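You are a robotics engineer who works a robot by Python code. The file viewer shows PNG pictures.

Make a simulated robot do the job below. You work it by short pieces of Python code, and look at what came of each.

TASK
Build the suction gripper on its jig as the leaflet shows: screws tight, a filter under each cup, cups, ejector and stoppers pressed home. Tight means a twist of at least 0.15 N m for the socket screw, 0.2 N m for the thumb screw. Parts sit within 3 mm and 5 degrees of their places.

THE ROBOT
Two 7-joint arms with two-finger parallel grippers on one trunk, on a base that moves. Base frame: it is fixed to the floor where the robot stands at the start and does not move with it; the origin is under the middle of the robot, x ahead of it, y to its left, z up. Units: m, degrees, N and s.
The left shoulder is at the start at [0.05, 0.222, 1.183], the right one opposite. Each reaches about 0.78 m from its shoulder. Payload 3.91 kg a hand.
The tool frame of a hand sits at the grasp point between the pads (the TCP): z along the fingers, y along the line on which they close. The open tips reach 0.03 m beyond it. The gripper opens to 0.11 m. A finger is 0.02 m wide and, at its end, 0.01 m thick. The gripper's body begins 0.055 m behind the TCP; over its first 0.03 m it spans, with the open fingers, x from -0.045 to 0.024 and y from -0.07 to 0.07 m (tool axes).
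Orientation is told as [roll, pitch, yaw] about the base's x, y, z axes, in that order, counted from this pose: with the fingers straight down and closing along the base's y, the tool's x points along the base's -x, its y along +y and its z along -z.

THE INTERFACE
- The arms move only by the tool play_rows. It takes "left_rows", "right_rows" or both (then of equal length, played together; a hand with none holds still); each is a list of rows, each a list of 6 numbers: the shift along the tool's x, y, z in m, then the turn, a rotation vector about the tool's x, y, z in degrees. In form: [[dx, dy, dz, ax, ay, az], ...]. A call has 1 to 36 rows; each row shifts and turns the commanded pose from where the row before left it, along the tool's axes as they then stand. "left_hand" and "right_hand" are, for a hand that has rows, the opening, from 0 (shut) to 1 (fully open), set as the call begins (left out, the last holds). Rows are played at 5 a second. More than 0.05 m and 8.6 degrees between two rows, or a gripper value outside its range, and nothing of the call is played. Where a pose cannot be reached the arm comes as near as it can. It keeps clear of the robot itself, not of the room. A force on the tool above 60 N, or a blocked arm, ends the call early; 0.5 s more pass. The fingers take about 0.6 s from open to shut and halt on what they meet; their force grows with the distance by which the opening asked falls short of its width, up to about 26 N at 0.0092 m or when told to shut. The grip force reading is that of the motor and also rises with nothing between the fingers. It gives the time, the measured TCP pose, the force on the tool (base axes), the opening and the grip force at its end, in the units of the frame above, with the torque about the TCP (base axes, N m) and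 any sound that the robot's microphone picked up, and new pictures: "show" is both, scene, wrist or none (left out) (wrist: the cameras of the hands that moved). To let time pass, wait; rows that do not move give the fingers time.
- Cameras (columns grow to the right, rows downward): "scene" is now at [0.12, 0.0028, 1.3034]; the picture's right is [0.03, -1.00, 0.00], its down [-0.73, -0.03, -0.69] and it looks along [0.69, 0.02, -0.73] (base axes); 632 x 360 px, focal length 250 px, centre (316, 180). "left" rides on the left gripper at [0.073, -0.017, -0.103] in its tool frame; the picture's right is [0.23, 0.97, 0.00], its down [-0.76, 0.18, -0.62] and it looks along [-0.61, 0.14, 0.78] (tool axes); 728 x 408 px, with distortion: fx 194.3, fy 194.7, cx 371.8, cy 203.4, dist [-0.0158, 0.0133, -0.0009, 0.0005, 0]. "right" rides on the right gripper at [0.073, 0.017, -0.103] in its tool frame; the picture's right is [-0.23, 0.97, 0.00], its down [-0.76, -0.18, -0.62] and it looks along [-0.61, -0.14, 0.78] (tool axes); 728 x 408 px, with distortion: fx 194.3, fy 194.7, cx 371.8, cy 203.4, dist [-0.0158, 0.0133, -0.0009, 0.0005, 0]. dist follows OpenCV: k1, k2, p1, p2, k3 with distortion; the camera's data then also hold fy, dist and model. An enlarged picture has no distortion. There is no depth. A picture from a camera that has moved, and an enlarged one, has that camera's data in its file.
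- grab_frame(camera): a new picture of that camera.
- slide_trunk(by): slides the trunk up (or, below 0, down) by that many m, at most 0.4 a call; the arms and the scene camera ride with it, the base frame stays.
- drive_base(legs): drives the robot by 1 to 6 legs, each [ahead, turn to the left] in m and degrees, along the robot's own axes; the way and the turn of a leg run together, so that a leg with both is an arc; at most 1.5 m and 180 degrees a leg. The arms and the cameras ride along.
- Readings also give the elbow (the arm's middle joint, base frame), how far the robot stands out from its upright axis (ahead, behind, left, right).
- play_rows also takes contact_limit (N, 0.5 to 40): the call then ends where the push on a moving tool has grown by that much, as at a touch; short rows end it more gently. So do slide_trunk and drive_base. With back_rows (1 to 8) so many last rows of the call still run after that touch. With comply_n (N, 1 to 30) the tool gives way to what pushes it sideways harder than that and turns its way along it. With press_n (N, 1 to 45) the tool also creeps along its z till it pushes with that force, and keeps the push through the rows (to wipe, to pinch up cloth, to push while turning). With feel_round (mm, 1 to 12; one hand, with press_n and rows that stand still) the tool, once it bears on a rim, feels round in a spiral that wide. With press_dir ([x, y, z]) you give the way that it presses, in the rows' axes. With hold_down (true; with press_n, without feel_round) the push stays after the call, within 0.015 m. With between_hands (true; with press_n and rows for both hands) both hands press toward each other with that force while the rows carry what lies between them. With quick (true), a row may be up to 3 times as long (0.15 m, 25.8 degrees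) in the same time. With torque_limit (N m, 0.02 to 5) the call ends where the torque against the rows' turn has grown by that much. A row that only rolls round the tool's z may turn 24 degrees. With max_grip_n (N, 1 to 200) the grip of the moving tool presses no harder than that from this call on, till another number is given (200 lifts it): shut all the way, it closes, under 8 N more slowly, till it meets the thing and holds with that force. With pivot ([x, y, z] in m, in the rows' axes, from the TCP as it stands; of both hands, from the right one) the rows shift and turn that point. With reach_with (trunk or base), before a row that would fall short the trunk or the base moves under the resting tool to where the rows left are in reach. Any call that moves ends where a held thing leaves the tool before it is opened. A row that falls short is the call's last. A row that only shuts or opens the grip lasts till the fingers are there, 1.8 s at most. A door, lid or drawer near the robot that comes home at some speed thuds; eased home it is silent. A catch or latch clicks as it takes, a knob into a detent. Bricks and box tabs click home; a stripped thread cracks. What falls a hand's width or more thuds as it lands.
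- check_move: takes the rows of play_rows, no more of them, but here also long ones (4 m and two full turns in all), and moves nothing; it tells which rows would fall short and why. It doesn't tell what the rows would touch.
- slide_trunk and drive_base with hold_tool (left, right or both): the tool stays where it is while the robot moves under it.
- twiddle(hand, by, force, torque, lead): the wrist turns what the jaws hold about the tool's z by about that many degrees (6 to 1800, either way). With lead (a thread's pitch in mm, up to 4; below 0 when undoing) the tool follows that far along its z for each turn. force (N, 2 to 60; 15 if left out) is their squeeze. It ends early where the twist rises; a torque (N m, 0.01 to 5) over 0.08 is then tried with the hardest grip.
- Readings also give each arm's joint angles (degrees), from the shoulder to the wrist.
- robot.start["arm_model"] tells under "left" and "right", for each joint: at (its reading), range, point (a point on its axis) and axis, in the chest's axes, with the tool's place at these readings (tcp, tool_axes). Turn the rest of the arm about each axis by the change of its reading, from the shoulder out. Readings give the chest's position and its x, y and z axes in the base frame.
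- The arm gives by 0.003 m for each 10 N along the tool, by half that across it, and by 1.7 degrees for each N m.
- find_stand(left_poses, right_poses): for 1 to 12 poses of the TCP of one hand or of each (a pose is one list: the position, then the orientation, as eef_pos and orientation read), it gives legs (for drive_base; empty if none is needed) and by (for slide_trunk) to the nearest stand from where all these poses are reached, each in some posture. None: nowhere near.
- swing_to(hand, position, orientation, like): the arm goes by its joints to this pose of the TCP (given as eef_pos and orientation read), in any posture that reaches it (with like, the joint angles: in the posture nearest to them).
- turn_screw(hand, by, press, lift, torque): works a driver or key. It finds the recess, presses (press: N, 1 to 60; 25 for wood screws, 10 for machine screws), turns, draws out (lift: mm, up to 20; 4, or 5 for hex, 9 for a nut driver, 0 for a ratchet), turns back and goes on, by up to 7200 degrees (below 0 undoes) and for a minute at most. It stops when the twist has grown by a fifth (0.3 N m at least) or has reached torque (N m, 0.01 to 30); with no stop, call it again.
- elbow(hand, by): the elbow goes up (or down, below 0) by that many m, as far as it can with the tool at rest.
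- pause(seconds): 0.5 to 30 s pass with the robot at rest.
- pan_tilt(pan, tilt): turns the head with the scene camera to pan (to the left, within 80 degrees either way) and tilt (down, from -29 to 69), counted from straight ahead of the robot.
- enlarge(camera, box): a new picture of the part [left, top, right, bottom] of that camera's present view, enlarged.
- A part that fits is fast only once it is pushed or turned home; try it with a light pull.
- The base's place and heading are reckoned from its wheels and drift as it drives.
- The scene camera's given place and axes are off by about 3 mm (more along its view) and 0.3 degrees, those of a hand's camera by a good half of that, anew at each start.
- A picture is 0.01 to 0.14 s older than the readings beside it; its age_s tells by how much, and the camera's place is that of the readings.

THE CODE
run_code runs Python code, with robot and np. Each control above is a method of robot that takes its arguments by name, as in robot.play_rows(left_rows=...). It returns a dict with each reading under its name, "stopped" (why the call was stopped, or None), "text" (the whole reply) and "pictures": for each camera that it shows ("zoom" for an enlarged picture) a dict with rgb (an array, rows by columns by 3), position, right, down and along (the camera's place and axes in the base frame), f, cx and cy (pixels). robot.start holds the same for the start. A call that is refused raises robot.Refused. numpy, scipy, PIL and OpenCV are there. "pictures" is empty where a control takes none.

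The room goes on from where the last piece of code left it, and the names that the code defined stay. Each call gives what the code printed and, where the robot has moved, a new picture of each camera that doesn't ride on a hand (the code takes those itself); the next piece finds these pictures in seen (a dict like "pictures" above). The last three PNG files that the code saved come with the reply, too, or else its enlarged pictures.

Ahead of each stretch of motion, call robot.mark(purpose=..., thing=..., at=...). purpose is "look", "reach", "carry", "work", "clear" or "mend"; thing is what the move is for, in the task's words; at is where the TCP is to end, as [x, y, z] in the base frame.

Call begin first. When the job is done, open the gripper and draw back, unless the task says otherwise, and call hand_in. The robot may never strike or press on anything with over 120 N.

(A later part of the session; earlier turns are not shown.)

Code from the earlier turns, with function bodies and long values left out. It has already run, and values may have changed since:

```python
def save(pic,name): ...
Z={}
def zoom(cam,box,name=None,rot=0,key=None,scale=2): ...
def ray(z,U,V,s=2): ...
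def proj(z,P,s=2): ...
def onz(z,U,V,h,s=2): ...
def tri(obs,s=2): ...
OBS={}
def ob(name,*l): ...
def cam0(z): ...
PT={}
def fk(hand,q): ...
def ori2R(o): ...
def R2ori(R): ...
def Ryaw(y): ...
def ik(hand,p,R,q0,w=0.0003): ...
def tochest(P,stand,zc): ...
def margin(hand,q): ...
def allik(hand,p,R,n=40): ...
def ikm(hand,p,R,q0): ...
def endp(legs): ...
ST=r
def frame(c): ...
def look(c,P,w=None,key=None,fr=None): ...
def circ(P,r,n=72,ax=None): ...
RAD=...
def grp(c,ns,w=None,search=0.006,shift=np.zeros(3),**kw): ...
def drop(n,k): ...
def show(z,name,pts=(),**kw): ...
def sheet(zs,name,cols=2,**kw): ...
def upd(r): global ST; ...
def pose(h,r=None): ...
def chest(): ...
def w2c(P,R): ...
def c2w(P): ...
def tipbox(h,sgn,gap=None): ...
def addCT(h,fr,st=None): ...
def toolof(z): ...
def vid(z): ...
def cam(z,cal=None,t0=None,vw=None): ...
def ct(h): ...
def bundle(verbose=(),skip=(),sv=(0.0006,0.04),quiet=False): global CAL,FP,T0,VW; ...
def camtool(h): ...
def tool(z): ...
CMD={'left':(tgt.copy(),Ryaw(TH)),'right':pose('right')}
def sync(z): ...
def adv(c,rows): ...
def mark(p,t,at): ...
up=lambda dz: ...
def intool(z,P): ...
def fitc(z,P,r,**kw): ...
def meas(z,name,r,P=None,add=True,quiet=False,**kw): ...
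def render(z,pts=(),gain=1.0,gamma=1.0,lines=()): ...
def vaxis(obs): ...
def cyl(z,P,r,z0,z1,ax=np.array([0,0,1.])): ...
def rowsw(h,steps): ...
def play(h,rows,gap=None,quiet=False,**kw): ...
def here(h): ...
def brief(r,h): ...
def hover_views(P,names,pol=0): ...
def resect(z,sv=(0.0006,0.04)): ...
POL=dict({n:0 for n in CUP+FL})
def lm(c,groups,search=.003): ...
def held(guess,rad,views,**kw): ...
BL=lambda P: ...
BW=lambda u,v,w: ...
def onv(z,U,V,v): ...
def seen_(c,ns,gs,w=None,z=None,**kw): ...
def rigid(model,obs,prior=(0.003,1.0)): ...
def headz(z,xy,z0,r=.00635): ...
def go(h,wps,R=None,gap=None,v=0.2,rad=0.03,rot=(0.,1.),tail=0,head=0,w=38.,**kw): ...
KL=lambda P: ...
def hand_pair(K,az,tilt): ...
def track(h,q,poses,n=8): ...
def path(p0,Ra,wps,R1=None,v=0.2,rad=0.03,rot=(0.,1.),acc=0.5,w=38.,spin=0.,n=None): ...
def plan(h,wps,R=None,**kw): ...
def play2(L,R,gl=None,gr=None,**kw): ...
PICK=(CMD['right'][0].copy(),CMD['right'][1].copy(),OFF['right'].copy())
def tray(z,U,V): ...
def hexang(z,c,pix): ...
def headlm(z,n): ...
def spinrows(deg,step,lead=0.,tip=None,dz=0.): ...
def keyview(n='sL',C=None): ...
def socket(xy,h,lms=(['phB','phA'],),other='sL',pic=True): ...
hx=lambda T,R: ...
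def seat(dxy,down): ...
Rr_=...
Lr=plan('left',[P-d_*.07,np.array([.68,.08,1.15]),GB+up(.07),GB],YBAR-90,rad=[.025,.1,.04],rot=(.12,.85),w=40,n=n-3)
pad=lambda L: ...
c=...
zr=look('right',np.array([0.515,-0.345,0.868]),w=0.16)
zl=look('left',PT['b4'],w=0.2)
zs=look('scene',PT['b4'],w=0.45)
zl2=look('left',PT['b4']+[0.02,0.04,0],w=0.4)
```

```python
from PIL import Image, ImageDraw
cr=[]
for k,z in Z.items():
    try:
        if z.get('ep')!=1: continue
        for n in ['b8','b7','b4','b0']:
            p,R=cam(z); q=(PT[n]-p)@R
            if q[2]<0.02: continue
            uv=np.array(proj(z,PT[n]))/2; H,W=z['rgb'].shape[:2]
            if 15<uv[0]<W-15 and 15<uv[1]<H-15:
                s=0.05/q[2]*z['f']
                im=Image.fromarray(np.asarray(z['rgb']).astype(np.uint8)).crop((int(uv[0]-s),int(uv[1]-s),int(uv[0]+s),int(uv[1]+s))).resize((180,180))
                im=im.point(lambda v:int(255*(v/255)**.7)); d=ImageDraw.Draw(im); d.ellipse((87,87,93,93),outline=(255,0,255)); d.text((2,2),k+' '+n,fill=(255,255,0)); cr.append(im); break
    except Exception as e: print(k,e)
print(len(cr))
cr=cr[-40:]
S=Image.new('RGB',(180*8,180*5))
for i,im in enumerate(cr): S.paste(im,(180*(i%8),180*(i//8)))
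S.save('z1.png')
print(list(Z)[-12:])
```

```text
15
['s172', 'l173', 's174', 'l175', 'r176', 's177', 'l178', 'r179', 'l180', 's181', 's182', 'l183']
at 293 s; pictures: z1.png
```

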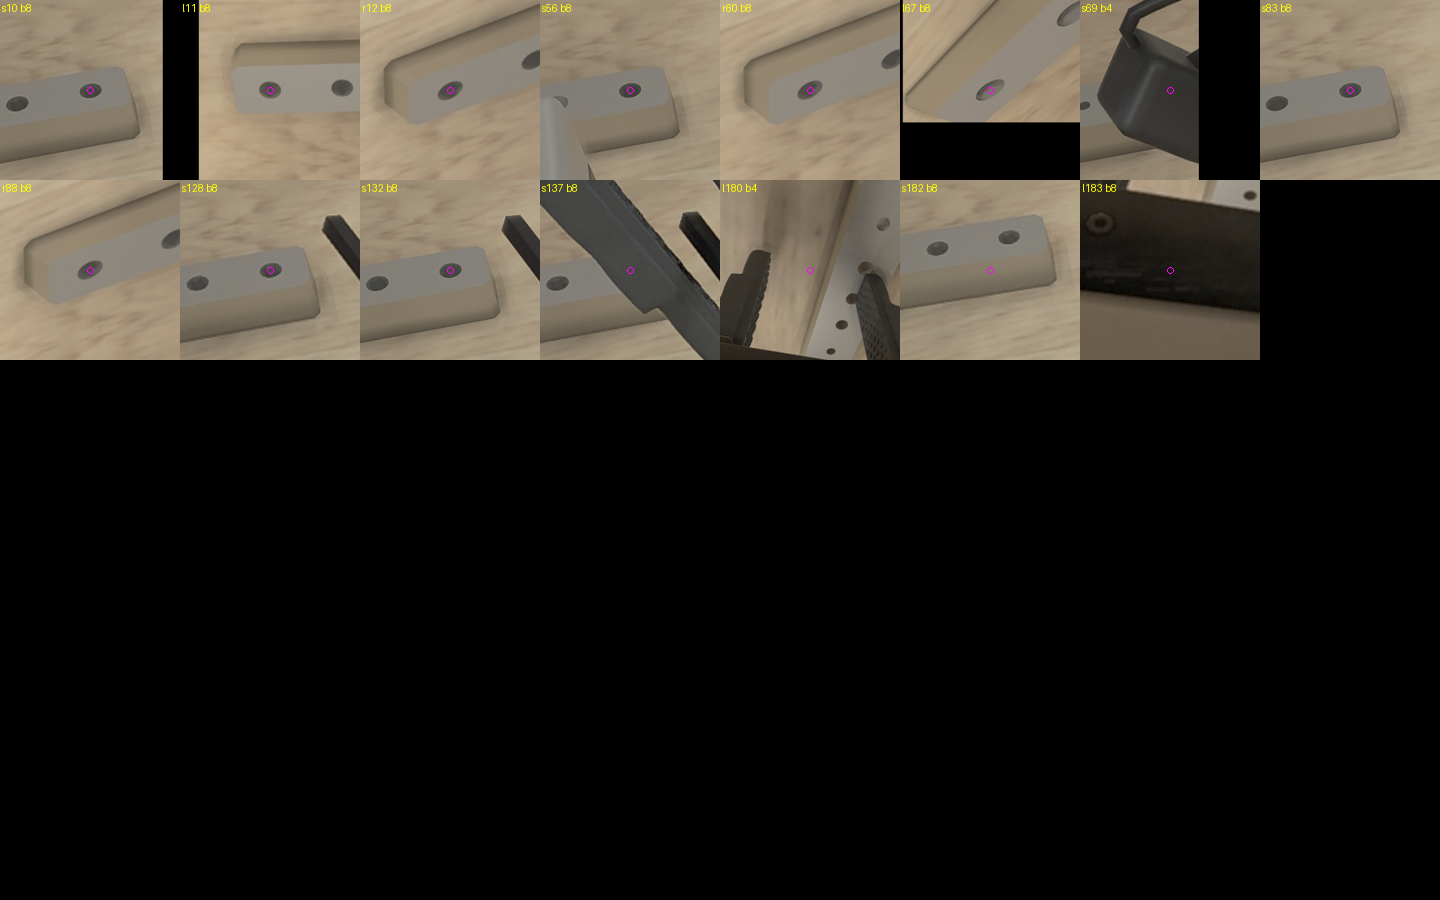

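```python
B0={'b%d'%i:PT['b%d'%i].copy() for i in range(9)}
g0=onz(zs,308,356,0.8721); g8=onz(zs,1014,245,0.8721); print(g0,g8,np.linalg.norm(g0-g8))
sb=np.array([np.linalg.norm(B0['b%d'%i]-B0['b0']) for i in range(9)]); print((sb-sb[4]).round(4))
gs={'b%d'%i:g0+(g8-g0)*sb[i]/sb[8] for i in range(9)}
fr=frame('scene'); O=[]
for ns in (['b0','b1'],['b5','b6'],['b7','b8']):
    o,z=seen_('scene',ns,gs,search=.003); O+=o
for ns in (['b7'],['b6'],['b2','b3']):
    o,z=seen_('left',ns,gs,search=.003); O+=o
B1=rigid(gs,O)
d=B1['b0']-B1['b8']; YB=np.degrees(np.arctan2(-d[0],d[1])); print(B1['b4'],B1['b4']-B0['b4'],'yaw',YB)
z=look('scene',np.array([0.58,0.0,0.9]),w=0.75); show(z,'z1.png',[PT[n] for n in 'jhN jhF sL sR thA thB phA phB flt1 flt2 flt3 flt4 stp1 stp2 ej cup1 cup2 cup3 cup4'.split()])
z=look('scene',PT['thB'],w=0.25); show(z,'z2.png',[PT[n] for n in 'thA thB phA phB'.split()])
```

```text
[0.8458 0.3146 0.8721] [0.8716 0.0658 0.8721] 0.2501103158237358
[-0.125 -0.085 -0.046 -0.021  0.     0.021  0.046  0.085  0.125]
b0 s184 [-0.32 -0.13] r 6.02 e 0.08 
b1 s184 [-0.29 -0.09] r 6.00 e 0.08 
b5 s185 [-0.23 -0.08] r 4.04 e 0.07 
b6 s185 [-0.21 -0.06] r 3.24 e 0.09 
b7 s186 [-0.17 -0.05] r 5.99 e 0.09 
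b8 s186 [-0.13 -0.06] r 6.02 e 0.08 
b7 l187 [-2.66  0.98] r 5.86 e 0.09 
b6 l188 [-0.33 -0.35] r 3.29 e 0.02 
b2 l189 [-0.46 -0.34] r 3.36 e 0.01 
b3 l189 [-0.38 -0.39] r 4.17 e 0.01 
rigid: shift [-0.59 -0.21  0.23] turn [-0.08 -0.01 -0.11] res mm [ 0.   -0.03  0.01 -0.01 -0.02  0.02  0.    0.03  0.02  0.06  0.04  0.08  1.39  1.38 -0.24  0.04  0.07 -0.09 -0.03 -0.11]
[0.8581 0.1899 0.8723] [ 0.0305 -0.0094  0.0003] yaw 5.802703519749487
at 293 s; pictures: z1.png, z2.png
```

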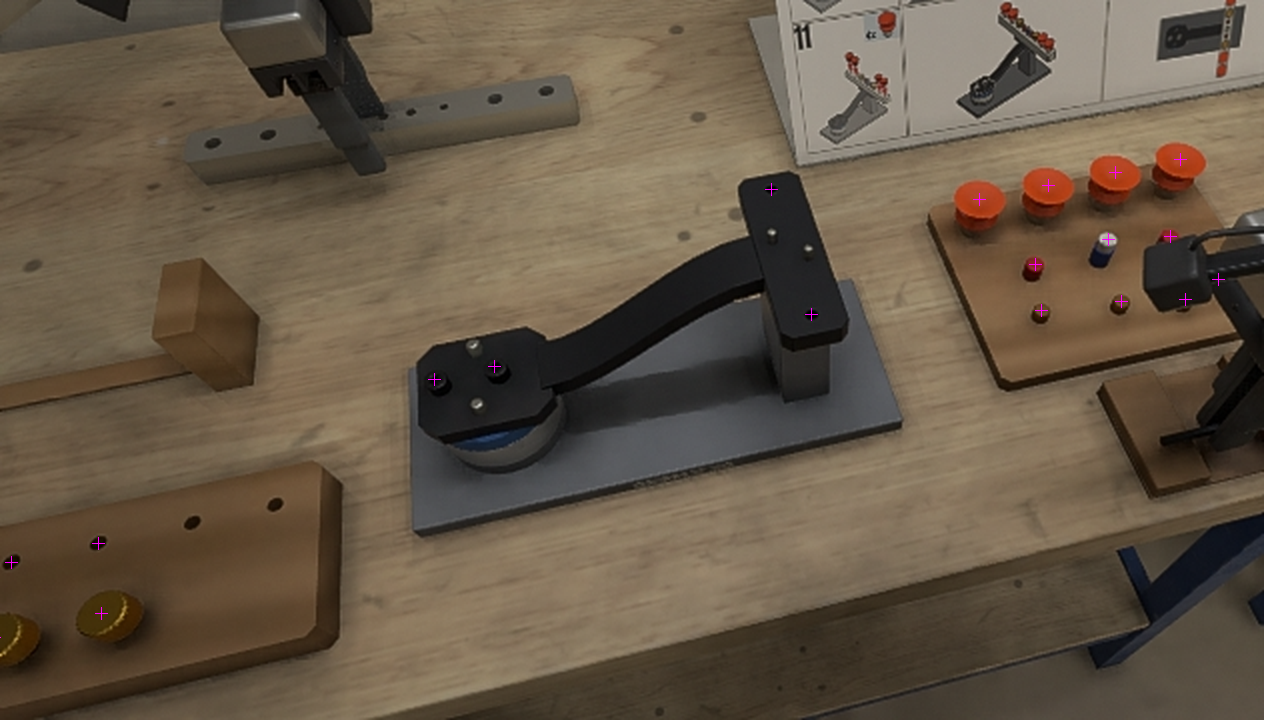

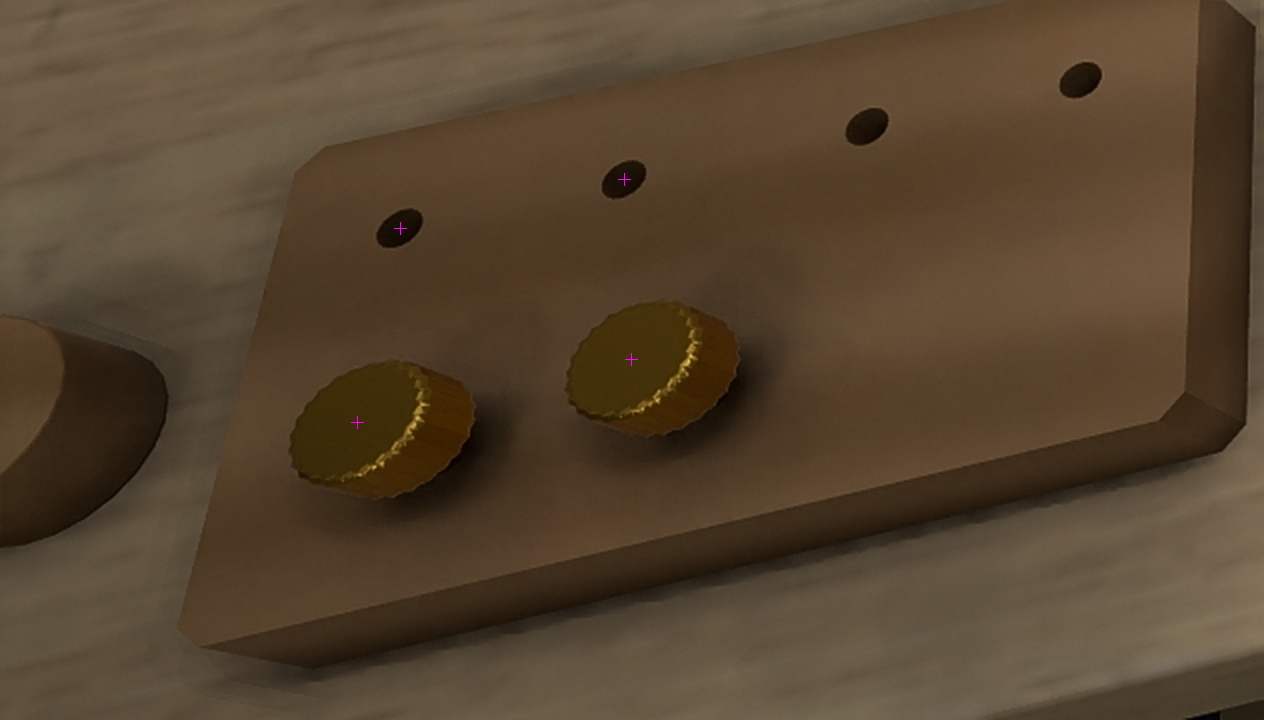

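```python
for n in B1: OBS[n]=[]; PT[n]=B1[n].copy()
GB=B1['b4']+up(.017); GB[2]=0.8891
for dx in (0,-0.004,-0.008,-0.012):
    G=GB+[dx,0,0]; p=here('left')
    rows=plan('left',[np.r_[p[:2],0.912],np.r_[G[:2],0.912],G],YB-90,rad=0.012,v=0.1)
    r=robot.check_move(left_rows=rows); print(dx,len(rows),r['text'][:400])
```

```text
0 8 left hand would fall short: row 5, 6, 7 (row 5: the arm is stretched; short by 0.007 m and 0.0 degrees; no clear posture reaches the last pose from here; it does with the base 0.1 m ahead and 0.0 to the left; it does with the tool turned by [3.0, -30.0, 0.0] degrees about the base axes; with reach_with the robot looks for a place from which the rows are in reach)
-0.004 8 left hand would fall short: row 5, 6, 7 (row 5: the arm is stretched; short by 0.003 m and 0.0 degrees; no clear posture reaches the last pose from here; it does with the base 0.1 m ahead and 0.0 to the left; it does with the tool turned by [23.0, -19.0, 0.0] degrees about the base axes; with reach_with the robot looks for a place from which the rows are in reach)
-0.008 8 left hand would fall short: row 6, 7 (row 6: the arm is stretched; short by 0.006 m and 0.0 degrees; the last pose is in reach with the trunk moved by -0.05 m; with reach_with the robot looks for a place from which the rows are in reach)
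-0.012 7 left hand would fall short: row 7 (row 7: the arm is stretched; short by 0.008 m and 0.0 degrees; the last pose is in reach with the trunk moved by -0.05 m; with reach_with the robot looks for a place from which the rows are in reach)
at 293 s; pictures: scene
```

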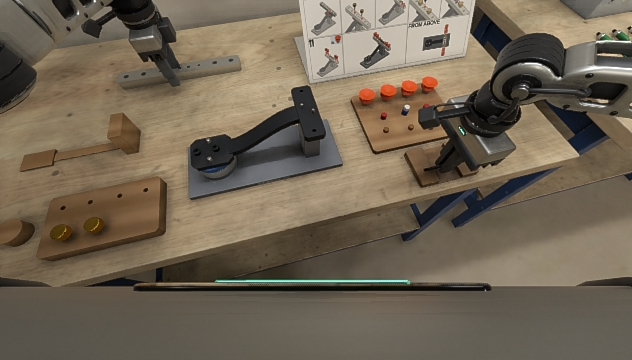

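```python
cv=np.array([np.cos(np.radians(YB)),np.sin(np.radians(YB)),0])
G=GB-0.024*cv; p=here('left'); print(G)
r1=plan('left',[np.r_[G[:2]*.3+p[:2]*.7,0.909]],YB-90,v=0.08)
c=adv(CMD['left'],r1); r2=path(c[0],c[1],[np.r_[G[:2],0.909],G],v=0.04,rad=0.006,n=5)
chk=robot.check_move(left_rows=r1+r2); print(len(r1),len(r2),chk['text'])
assert 'short' not in chk['text']
mark('mend','bar',G)
play('left',r1)
print(ST['left_wrist_force'])
r2=[[0]*6]+r2
play('left',r2,gap=0.1,contact_limit=5)
zl=look('left',PT['b4']+[-0.01,-0.02,0],w=0.3); show(zl,'z2.png',[PT['b%d'%i] for i in range(9)])
```

```text
[0.8343 0.1875 0.8891]
3 5 every row is in reach
t 293.6 left [0.8308, 0.1939, 0.9094] [0.2, 0.0, -84.4] F [1.1, 0.5, 0.6] T [0.0, -0.01, 0.0] gap 0.0515 grip 0.2 q [77.5, 27.6, -76.7, 34.2, 77.7, -84.8, -71.1] chest z 1.1837
   >> left joints allow a turn about the tool's z of: [100.0, -240.0]
[1.1, 0.5, 0.6]
t 295.7 left [0.8347, 0.1855, 0.89] [0.2, 0.0, -84.3] F [0.2, 0.3, -1.0] T [0.01, 0.02, -0.02] gap 0.1004 grip 0.1 q [76.3, 23.5, -76.4, 27.4, 77.1, -82.4, -73.7] chest z 1.1838
   >> left joints allow a turn about the tool's z of: [100.0, -240.0]
at 296 s; pictures: scene, z2.png
```

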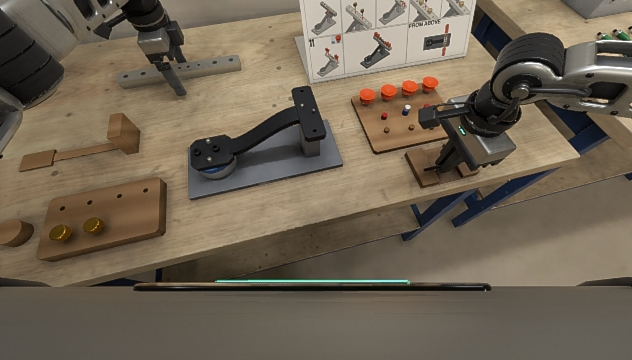

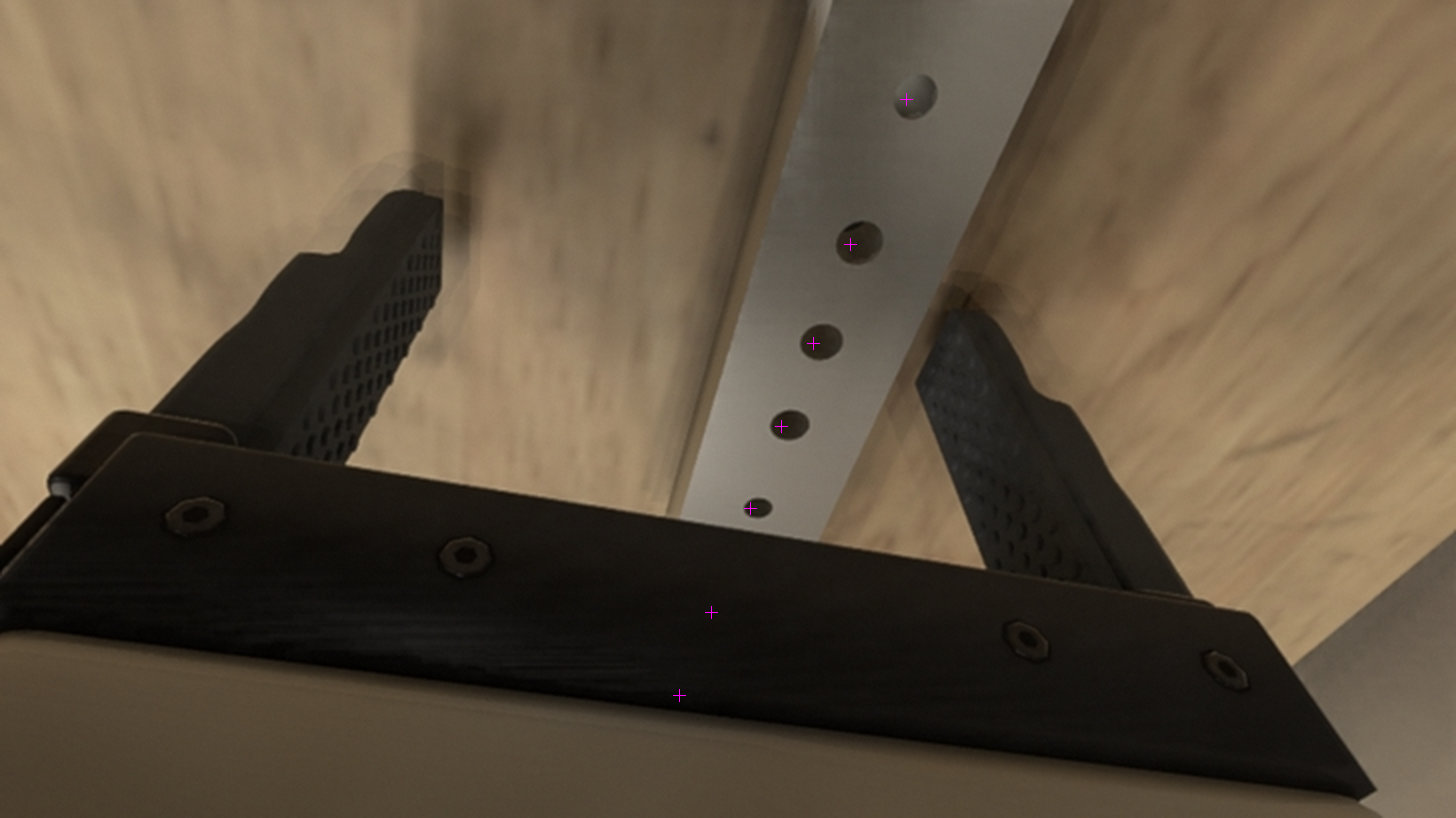

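```python
mark('carry','hex key',PICK[0])
play('right',rowsw('right',[up(-.002)]*4),contact_limit=3)
zr=look('right',np.array([0.515,-0.345,0.868]),w=0.16); show(zr,'z1.png',[PT['kT'],PT['key6'],PT['kS']])
mark('reach','bar',G)
play('left',[[0]*6],gap=0)
zl=look('left',G+[0,-0.02,-.017],w=0.3); show(zl,'z2.png',[PT['b%d'%i]-0.024*cv for i in range(9)])
```

```text
t 297.1 right [0.5038, -0.3453, 0.8908] [0.1, -0.2, -82.5] F [0.2, 0.0, 0.8] T [-0.03, -0.01, -0.01] gap 0.0059 grip 26.2 q [81.9, 62.7, -102.3, 121.7, -103.9, 75.7, -43.9] chest z 1.1838
   >> right joints allow a turn about the tool's z of: [220.0, -130.0] | stopped in row 4 (right hand): the force on the tool changed by as much as was asked; the commanded pose now lies on the row's line, as far along as the tool got
t 298.3 left [0.8347, 0.1855, 0.8902] [0.2, -0.1, -84.4] F [-1.0, 0.0, -0.1] T [-0.01, -0.08, 0.01] gap 0.0338 grip 26.0 q [76.3, 23.6, -76.4, 27.7, 77.1, -82.3, -73.5] chest z 1.1838
   >> left joints allow a turn about the tool's z of: [100.0, -240.0]
at 298 s; pictures: scene, z1.png, z2.png
```

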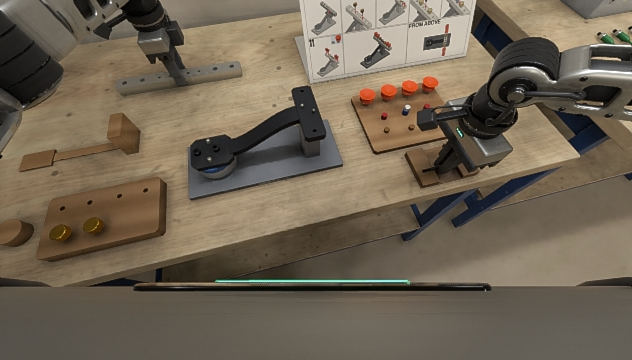

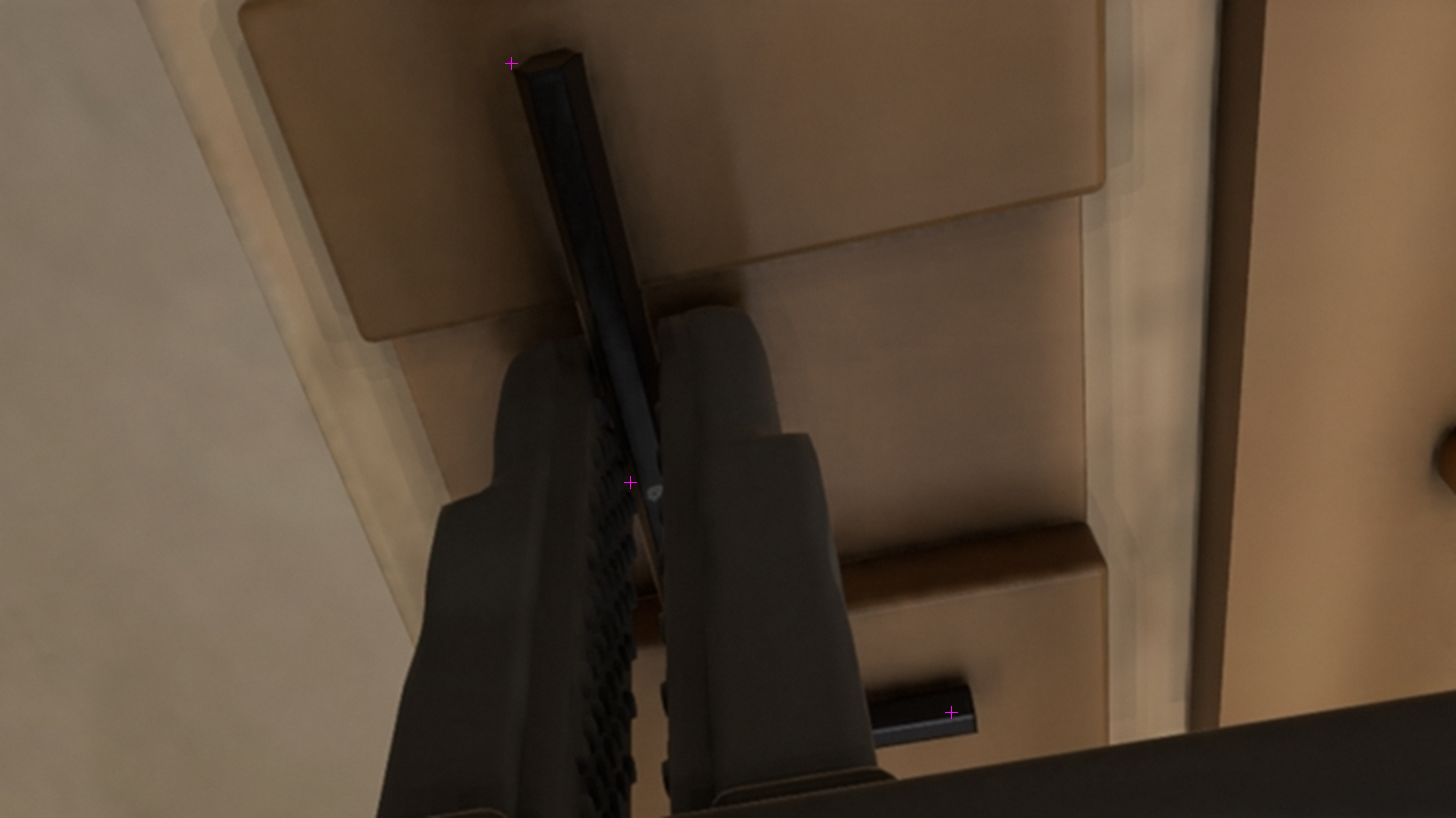

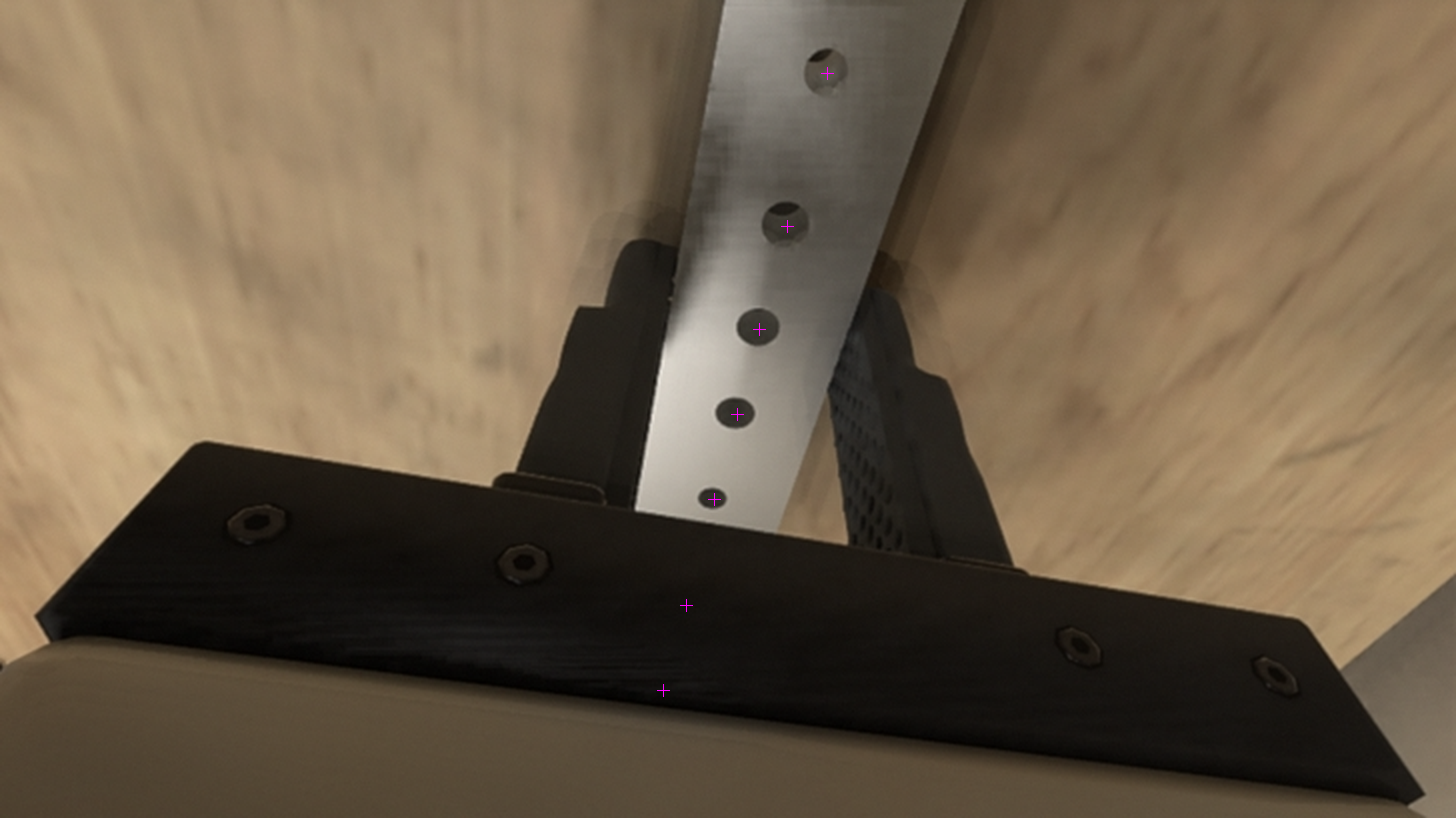

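```python
gs={n:P-0.024*cv for n,P in B1.items()}
OL=[];OS=[]
for ns in (['b7'],['b5','b6'],['b2','b3','b4']):
    o,zl=seen_('left',ns,gs,search=.002,pol=0); OL+=o
for ns in (['b0','b1'],['b6'],['b7','b8']):
    o,z=seen_('scene',ns,gs,search=.003); OS+=o
pl,Rl=tool(zl)
BT={}
for n,k,U,V in OL:
    P=onz(Z[k],U,V,0.8721); BT[n]=Rl.T@(P-pl); print(n,(BT[n]*1000).round(2))
for n,k,U,V in OS: print('scene',n,(Rl.T@(onz(Z[k],U,V,0.8721)-pl)*1000).round(2))
print(pl,R2ori(Rl),CMD['left'][0],R2ori(CMD['left'][1]))
HC=(PT['jhN']+PT['jhF'])/2; d=PT['jhF']-PT['jhN']; YH=np.degrees(np.arctan2(d[1],d[0])); print(HC,YH,np.linalg.norm(d))
p=here('left'); HOV=HC+up(0.039+0.016)
Lr=plan('left',[p+[-0.008,0,0.07],[0.72,0.11,1.05],HOV+up(.03),HOV],YH,rad=[0.04,0.1,0.03],rot=(0.12,0.85),v=0.2)
p=here('right'); PARK=np.array([0.585,-0.33,1.05])
Rr_=plan('right',[p+up(.09),PARK],7.,rad=0.05,rot=(0.25,1),v=0.2)
print(len(Lr),len(Rr_)); n=max(len(Lr),len(Rr_))
print(robot.check_move(left_rows=Lr+[[0]*6]*(n-len(Lr)),right_rows=Rr_+[[0]*6]*(n-len(Rr_)))['text'])
c=CMD['left']
for i,r in enumerate(Lr):
    c=adv(c,[r]); print(i,c[0].round(3),(c[0]+c[1]@[.14,0,.039]).round(3),(c[0]+c[1]@[-.14,0,.039]).round(3))
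```

```text
b7 l195 [-1.77 -2.07] r 5.94 e 0.11 
b5 l196 [-0.52  0.31] r 4.13 e 0.02 
b6 l196 [-0.6   0.31] r 3.33 e 0.02 
b2 l197 [-0.91 -0.27] r 3.21 e 0.08 
b3 l197 [-0.35  0.13] r 4.16 e 0.01 
b4 l197 [-0.43  0.19] r 4.14 e 0.01 
b0 s198 [1.02 0.34] r 6.05 e 0.07 
b1 s198 [0.85 0.27] r 6.06 e 0.07 
b6 s199 [0.24 0.19] r 3.22 e 0.07 
b7 s200 [0.05 0.15] r 6.03 e 0.08 
b8 s200 [-0.09  0.15] r 6.04 e 0.07 
b7 [-84.71  -1.05  18.04]
b5 [-18.2    0.02  17.9 ]
b6 [-43.27   0.1   17.95]
b2 [48.45 -0.85 17.74]
b3 [23.76 -0.1  17.8 ]
b4 [ 2.76 -0.04 17.85]
scene b0 [128.02   0.7   17.56]
scene b1 [87.98  0.84 17.65]
scene b6 [-43.07   1.28  17.96]
scene b7 [-82.12   1.4   18.05]
scene b8 [-122.13    1.59   18.14]
[0.8341 0.1849 0.89  ] [  0.2811  -0.1321 -84.5533] [0.8343 0.1875 0.8891] [  0.      -0.     -84.1973]
[ 0.5922 -0.0983  0.9652] 6.808483239790733 0.09200292152182953
19 15
every row is in reach
0 [0.833 0.188 0.9  ] [0.819 0.327 0.861] [0.847 0.048 0.861]
1 [0.829 0.187 0.928] [0.815 0.327 0.889] [0.844 0.048 0.889]
2 [0.821 0.183 0.954] [0.801 0.321 0.915] [0.841 0.044 0.915]
3 [0.806 0.173 0.975] [0.769 0.308 0.936] [0.844 0.038 0.936]
4 [0.788 0.159 0.992] [0.733 0.288 0.953] [0.842 0.03  0.953]
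5 [0.769 0.145 1.008] [0.698 0.266 0.969] [0.839 0.024 0.969]
6 [0.75  0.129 1.022] [0.664 0.24  0.983] [0.835 0.019 0.983]
7 [0.731 0.111 1.033] [0.632 0.21  0.994] [0.83  0.012 0.994]
8 [0.713 0.09  1.041] [0.602 0.176 1.002] [0.824 0.005 1.002]
9 [0.696 0.068 1.047] [0.575 0.138 1.008] [ 0.817 -0.003  1.008]
10 [0.68  0.045 1.049] [0.551 0.099 1.01 ] [ 0.809 -0.01   1.01 ]
11 [0.665 0.02  1.05 ] [0.53  0.058 1.011] [ 0.8   -0.017  1.011]
12 [ 0.65  -0.004  1.05 ] [0.511 0.016 1.011] [ 0.789 -0.023  1.011]
13 [ 0.635 -0.028  1.05 ] [ 0.495 -0.027  1.011] [ 0.775 -0.03   1.011]
14 [ 0.62  -0.053  1.05 ] [ 0.481 -0.069  1.011] [ 0.759 -0.036  1.011]
15 [ 0.605 -0.077  1.05 ] [ 0.466 -0.094  1.011] [ 0.744 -0.06   1.011]
16 [ 0.596 -0.092  1.043] [ 0.457 -0.108  1.004] [ 0.735 -0.075  1.004]
17 [ 0.593 -0.098  1.028] [ 0.454 -0.114  0.989] [ 0.732 -0.081  0.989]
18 [ 0.592 -0.098  1.02 ] [ 0.453 -0.115  0.981] [ 0.731 -0.082  0.981]
at 298 s; pictures: scene, 555_zoom.png, 557_zoom.png, 559_zoom.png
```

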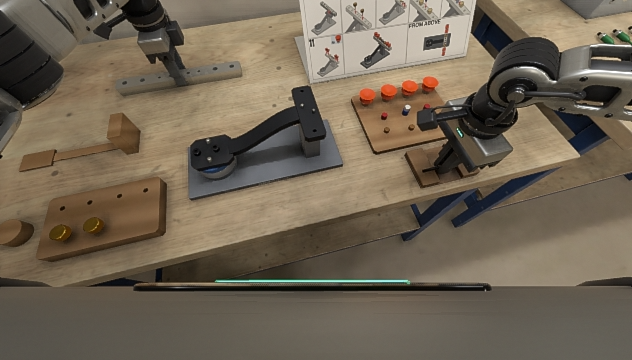

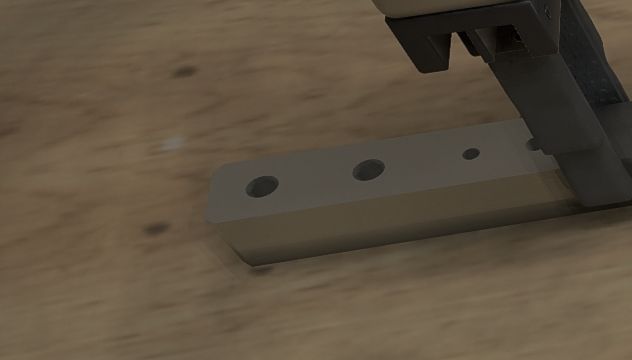

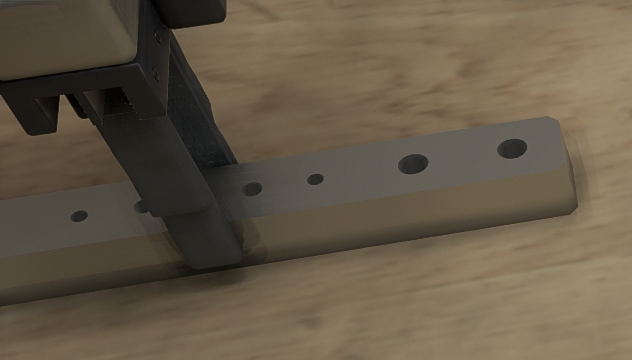

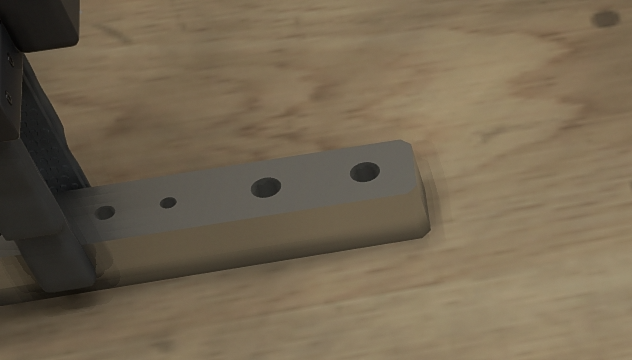

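```python
vv=np.array([np.cos(np.radians(YH)),np.sin(np.radians(YH)),0]); uu=np.array([-vv[1],vv[0],0])
p=here('left'); HOV=HC+up(0.040+0.015)+0.00276*vv
Lr=plan('left',[p+[-0.006,0,0.07],[0.72,0.11,1.05],HOV+up(.03),HOV],YH,rad=[0.04,0.1,0.03],rot=(0.14,0.85),v=0.17)
mark('clear','hex key',PARK)
play('right',[[0]*6],gap=0.022)
mark('carry','bar',HOV)
r=play2(Lr+[[0]*6]*2,Rr_)
zl=look('left',HC+up(.037),w=0.25); show(zl,'z1.png',[PT['jhN'],PT['jhF']])
zs=look('scene',HC+up(.02),w=0.3); show(zs,'z2.png',[PT['jhN'],PT['jhF']],gamma=.7)
zr=look('right',HC+up(.02),w=0.3); show(zr,'z3.png',[PT['jhN'],PT['jhF']],gamma=.7)
```

```text
t 299.5 right [0.5033, -0.3467, 0.8904] [0.1, -0.2, -82.5] F [0.7, -0.4, -0.1] T [0.01, 0.0, 0.05] gap 0.0218 grip 0.1 q [81.8, 63.0, -102.3, 122.0, -104.0, 75.6, -44.0] chest z 1.1838
   >> right joints allow a turn about the tool's z of: [220.0, -130.0]
t 303.7 left [0.5935, -0.099, 1.0198] [0.1, -0.1, 6.4] F [-0.3, -0.8, -5.4] T [0.0, 0.0, -0.01] gap 0.0338 grip 25.7 q [86.0, 16.9, -80.3, 97.6, 87.3, -99.1, 94.1] chest z 1.1832
   >> left joints allow a turn about the tool's z of: [260.0, -80.0] | right joints allow a turn about the tool's z of: [310.0, -30.0]
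t 303.7 right [0.5833, -0.33, 1.0497] [0.0, 0.1, 7.0] F [-0.3, 0.0, -1.1] T [0.01, 0.01, -0.03] gap 0.0218 grip 0.0 q [98.3, 51.0, -89.7, 105.7, -83.0, 95.2, -139.6] chest z 1.1832
   >> left joints allow a turn about the tool's z of: [260.0, -80.0] | right joints allow a turn about the tool's z of: [310.0, -30.0]
at 304 s; pictures: scene, z1.png, z2.png, z3.png
```

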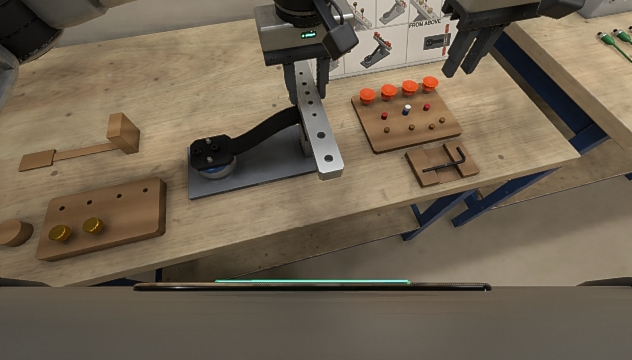

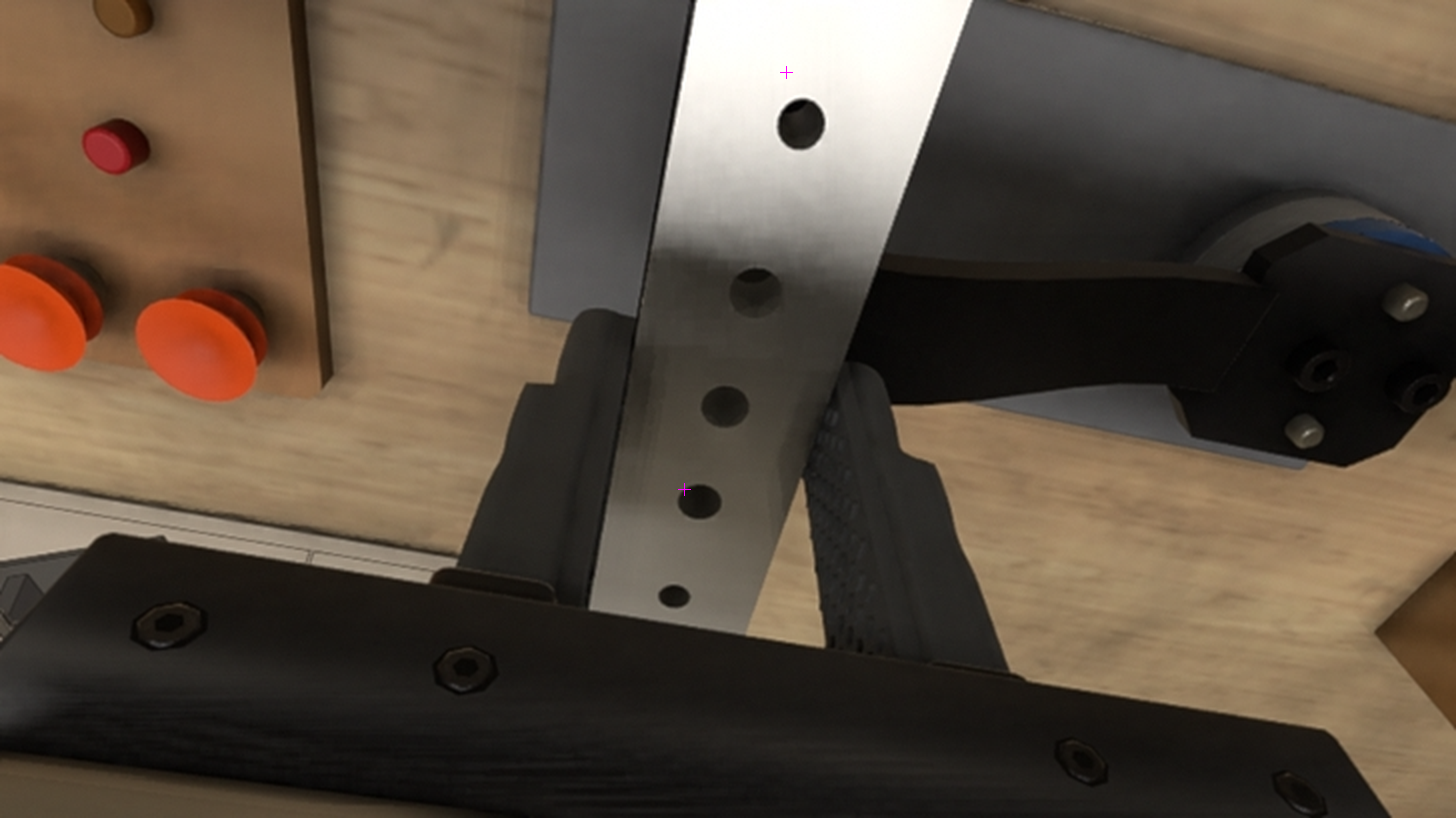

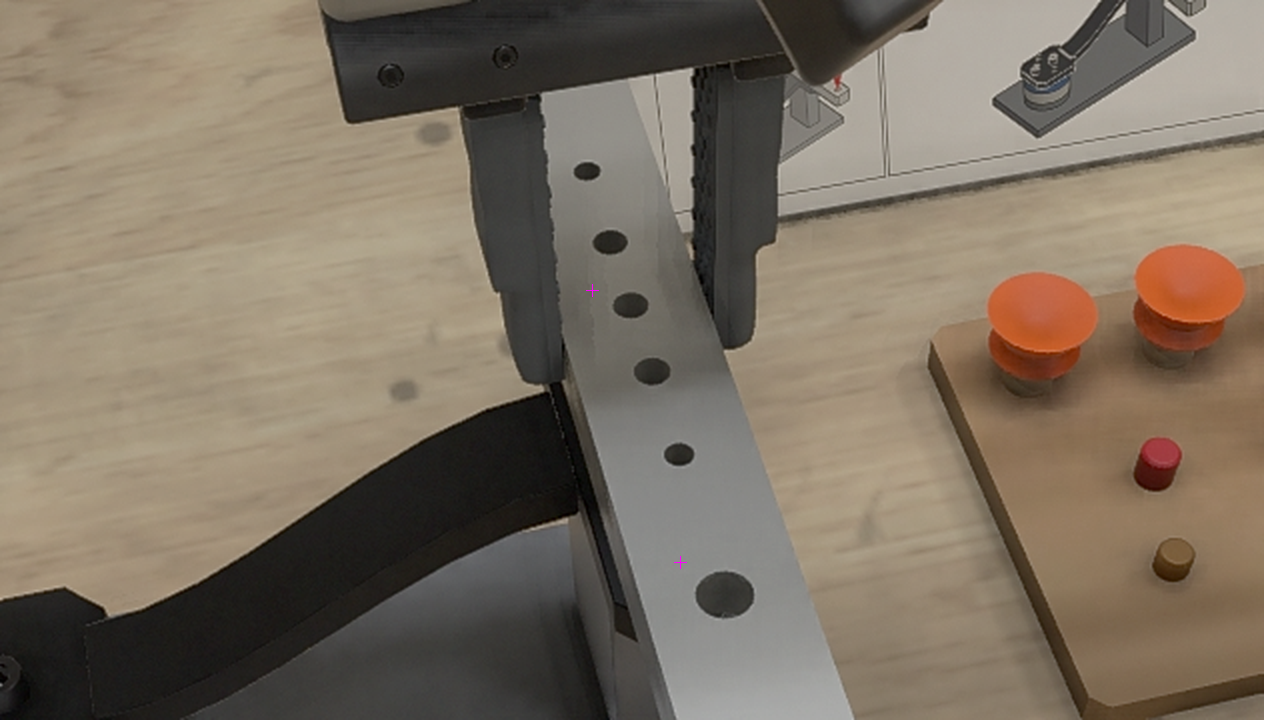

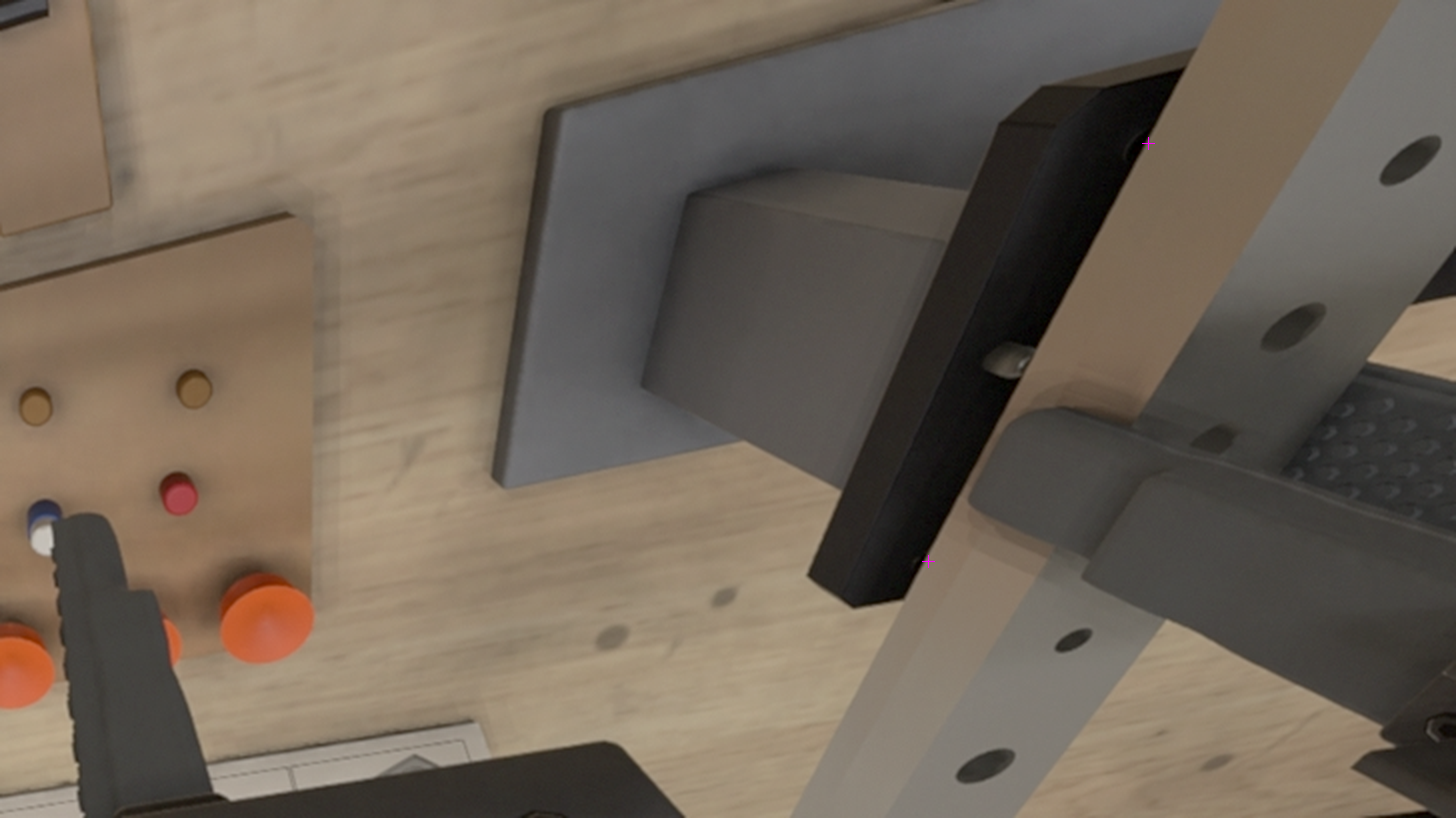

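```python
def locS(extra=()):
    fr=frame('scene')
    for ns in (['cup1','cup2'],['cup3','cup4'],['phA','phB']):
        ns=[n for n in ns if n in LMK]
        if not ns: continue
        z=look('scene',np.mean([PT[n] for n in ns],0),fr=fr)
        for n in ns: meas(z,n,RAD[n],search=.003,band=.0006,pol=POL.get(n,1))
    z=look('scene',PT['sR'],fr=fr); headlm(z,'sL'); headlm(z,'sR'); resect(z); return z
LMK={'cup1','cup2','cup3','cup4','phA','phB'}
locS()
z=look('left',PT['sR']); headlm(z,'sL'); headlm(z,'sR')
lm('left',[['cup1','cup2'],['cup3','cup4']]); sync(z)
zz=lm('right',[['cup1'],['cup3','cup4']]); sync(zz[0])
pl,Rl=tool(z)
SB=sb-sb[4]
gs={'b%d'%i:pl+Rl@np.array([0.00276-SB[i],0,0.0179]) for i in range(9)}
O=[]
for c,gr_ in (('left',[['b1'],['b2','b3'],['b4','b5','b6']]),('scene',[['b0'],['b1','b2'],['b3','b4','b5','b6']]),('right',[['b0'],['b1'],['b2','b3'],['b6','b7']])):
    for ns in gr_:
        try: o,_=seen_(c,ns,gs,search=.002,pol=1); O+=o
        except Exception as e: print(c,ns,e)
BH=rigid(gs,O)
def barrep(BH):
    d=BH['b8']-BH['b0']; e=BH['b4']-HC
    print('centre off v,u,z mm',np.round([e@vv*1000,e@uu*1000,e[2]*1000],2),'yaw err',round(np.degrees(np.arctan2(d[1],d[0]))-YH,2),'pitch',round(np.degrees(d[2]/.25),2))
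barrep(BH)
```

```text
cup1 s204 d [0.05 0.02] r 17.41 e 0.05 
cup2 s204 d [-0.    0.07] r 17.44 e 0.06 
cup3 s205 d [-0.02  0.11] r 17.45 e 0.05 
cup4 s205 d [0.   0.14] r 17.41 e 0.08 
phA s206 d [0.07 0.15] r 4.46 e 0.05 
phB s206 d [0.07 0.19] r 4.45 e 0.05 
sL s207 [ 0.13 -0.05] r 6.57 e 0.08
sR s207 [ 0.03 -0.11] r 6.56 e 0.06
resect s207 8 pts, max res 0.6 [-0.23  0.12 -0.04]
sL l208 [0.21 0.18] r 6.52 e 0.04
sR l208 [0.08 0.14] r 6.58 e 0.05
cup1 l209 d [ 0.77 -0.09] r 17.46 e 0.03 
cup2 l209 d [ 0.78 -0.02] r 17.45 e 0.03 
cup3 l210 d [0.79 0.07] r 17.43 e 0.05 
cup4 l210 d [0.82 0.21] r 17.40 e 0.04 
resect l210 6 pts, max res 1.2 [ 0.33 -0.32 -0.1 ]
tool [ 0.5943 -0.0986  1.0204] [ 0.11 -0.12  6.39] off mm [-0.62 -0.69  0.12] cmd ori [-0.   -0.    6.81]
cup1 r211 d [-0.15  0.3 ] r 17.40 e 0.04 
cup3 r212 d [-0.07  0.53] r 17.44 e 0.03 
cup4 r212 d [1.7  2.99] r 17.60 e 0.13 
resect r212 3 pts, max res 14.8 [-0.71  0.01 -1.24]
tool [ 0.5854 -0.3299  1.0511] [0.04 0.27 6.9 ] off mm [-0.09 -1.14 -1.3 ] cmd ori [0. 0. 7.]
b1 l213 [ 0.18 -0.13] r 6.12 e 0.01 
b2 l214 [ 0.14 -0.08] r 3.29 e 0.01 
b3 l214 [ 0.12 -0.05] r 4.14 e 0.02 
b4 l215 [ 0.09 -0.02] r 4.13 e 0.02 
b5 l215 [0.07 0.01] r 4.12 e 0.02 
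b6 l215 [0.09 0.05] r 3.28 e 0.02 
b0 s216 [0.22 0.31] r 6.08 e 0.02 
b1 s217 [0.19 0.35] r 6.08 e 0.03 
b2 s217 [0.09 0.4 ] r 3.26 e 0.03 
b3 s218 [0.08 0.42] r 4.09 e 0.04 
b4 s218 [0.01 0.44] r 4.07 e 0.04 
b5 s218 [-0.04  0.46] r 4.06 e 0.04 
b6 s218 [-0.09  0.48] r 3.24 e 0.05 
right ['b0'] Residuals are not finite in the initial point.
right ['b1'] Residuals are not finite in the initial point.
b2 r221 [-0.07  0.99] r 3.34 e 0.02 
b3 r221 [0.02 0.91] r 4.13 e 0.01 
b6 r222 [0.09 0.64] r 3.29 e 0.04 
b7 r222 [0.1 0.5] r 6.06 e 0.04 
rigid: shift [-0.12  0.31  0.26] turn [-0.01  0.12 -0.02] res mm [ 0.64 -0.23  0.5  -0.03  0.44  0.02  0.39  0.06  0.34  0.06  0.29  0.03  0.03  0.02  0.06 -0.02  0.1  -0.09  0.12 -0.09  0.14 -0.12  0.15 -0.13  0.18 -0.13
 -0.2   0.06 -0.17  0.   -0.06 -0.05 -0.02 -0.09]
centre off v,u,z mm [-0.75 -0.23 37.47] yaw err -0.44 pitch -0.0
at 304 s; pictures: 599_zoom.png, 601_zoom.png, 603_zoom.png
```

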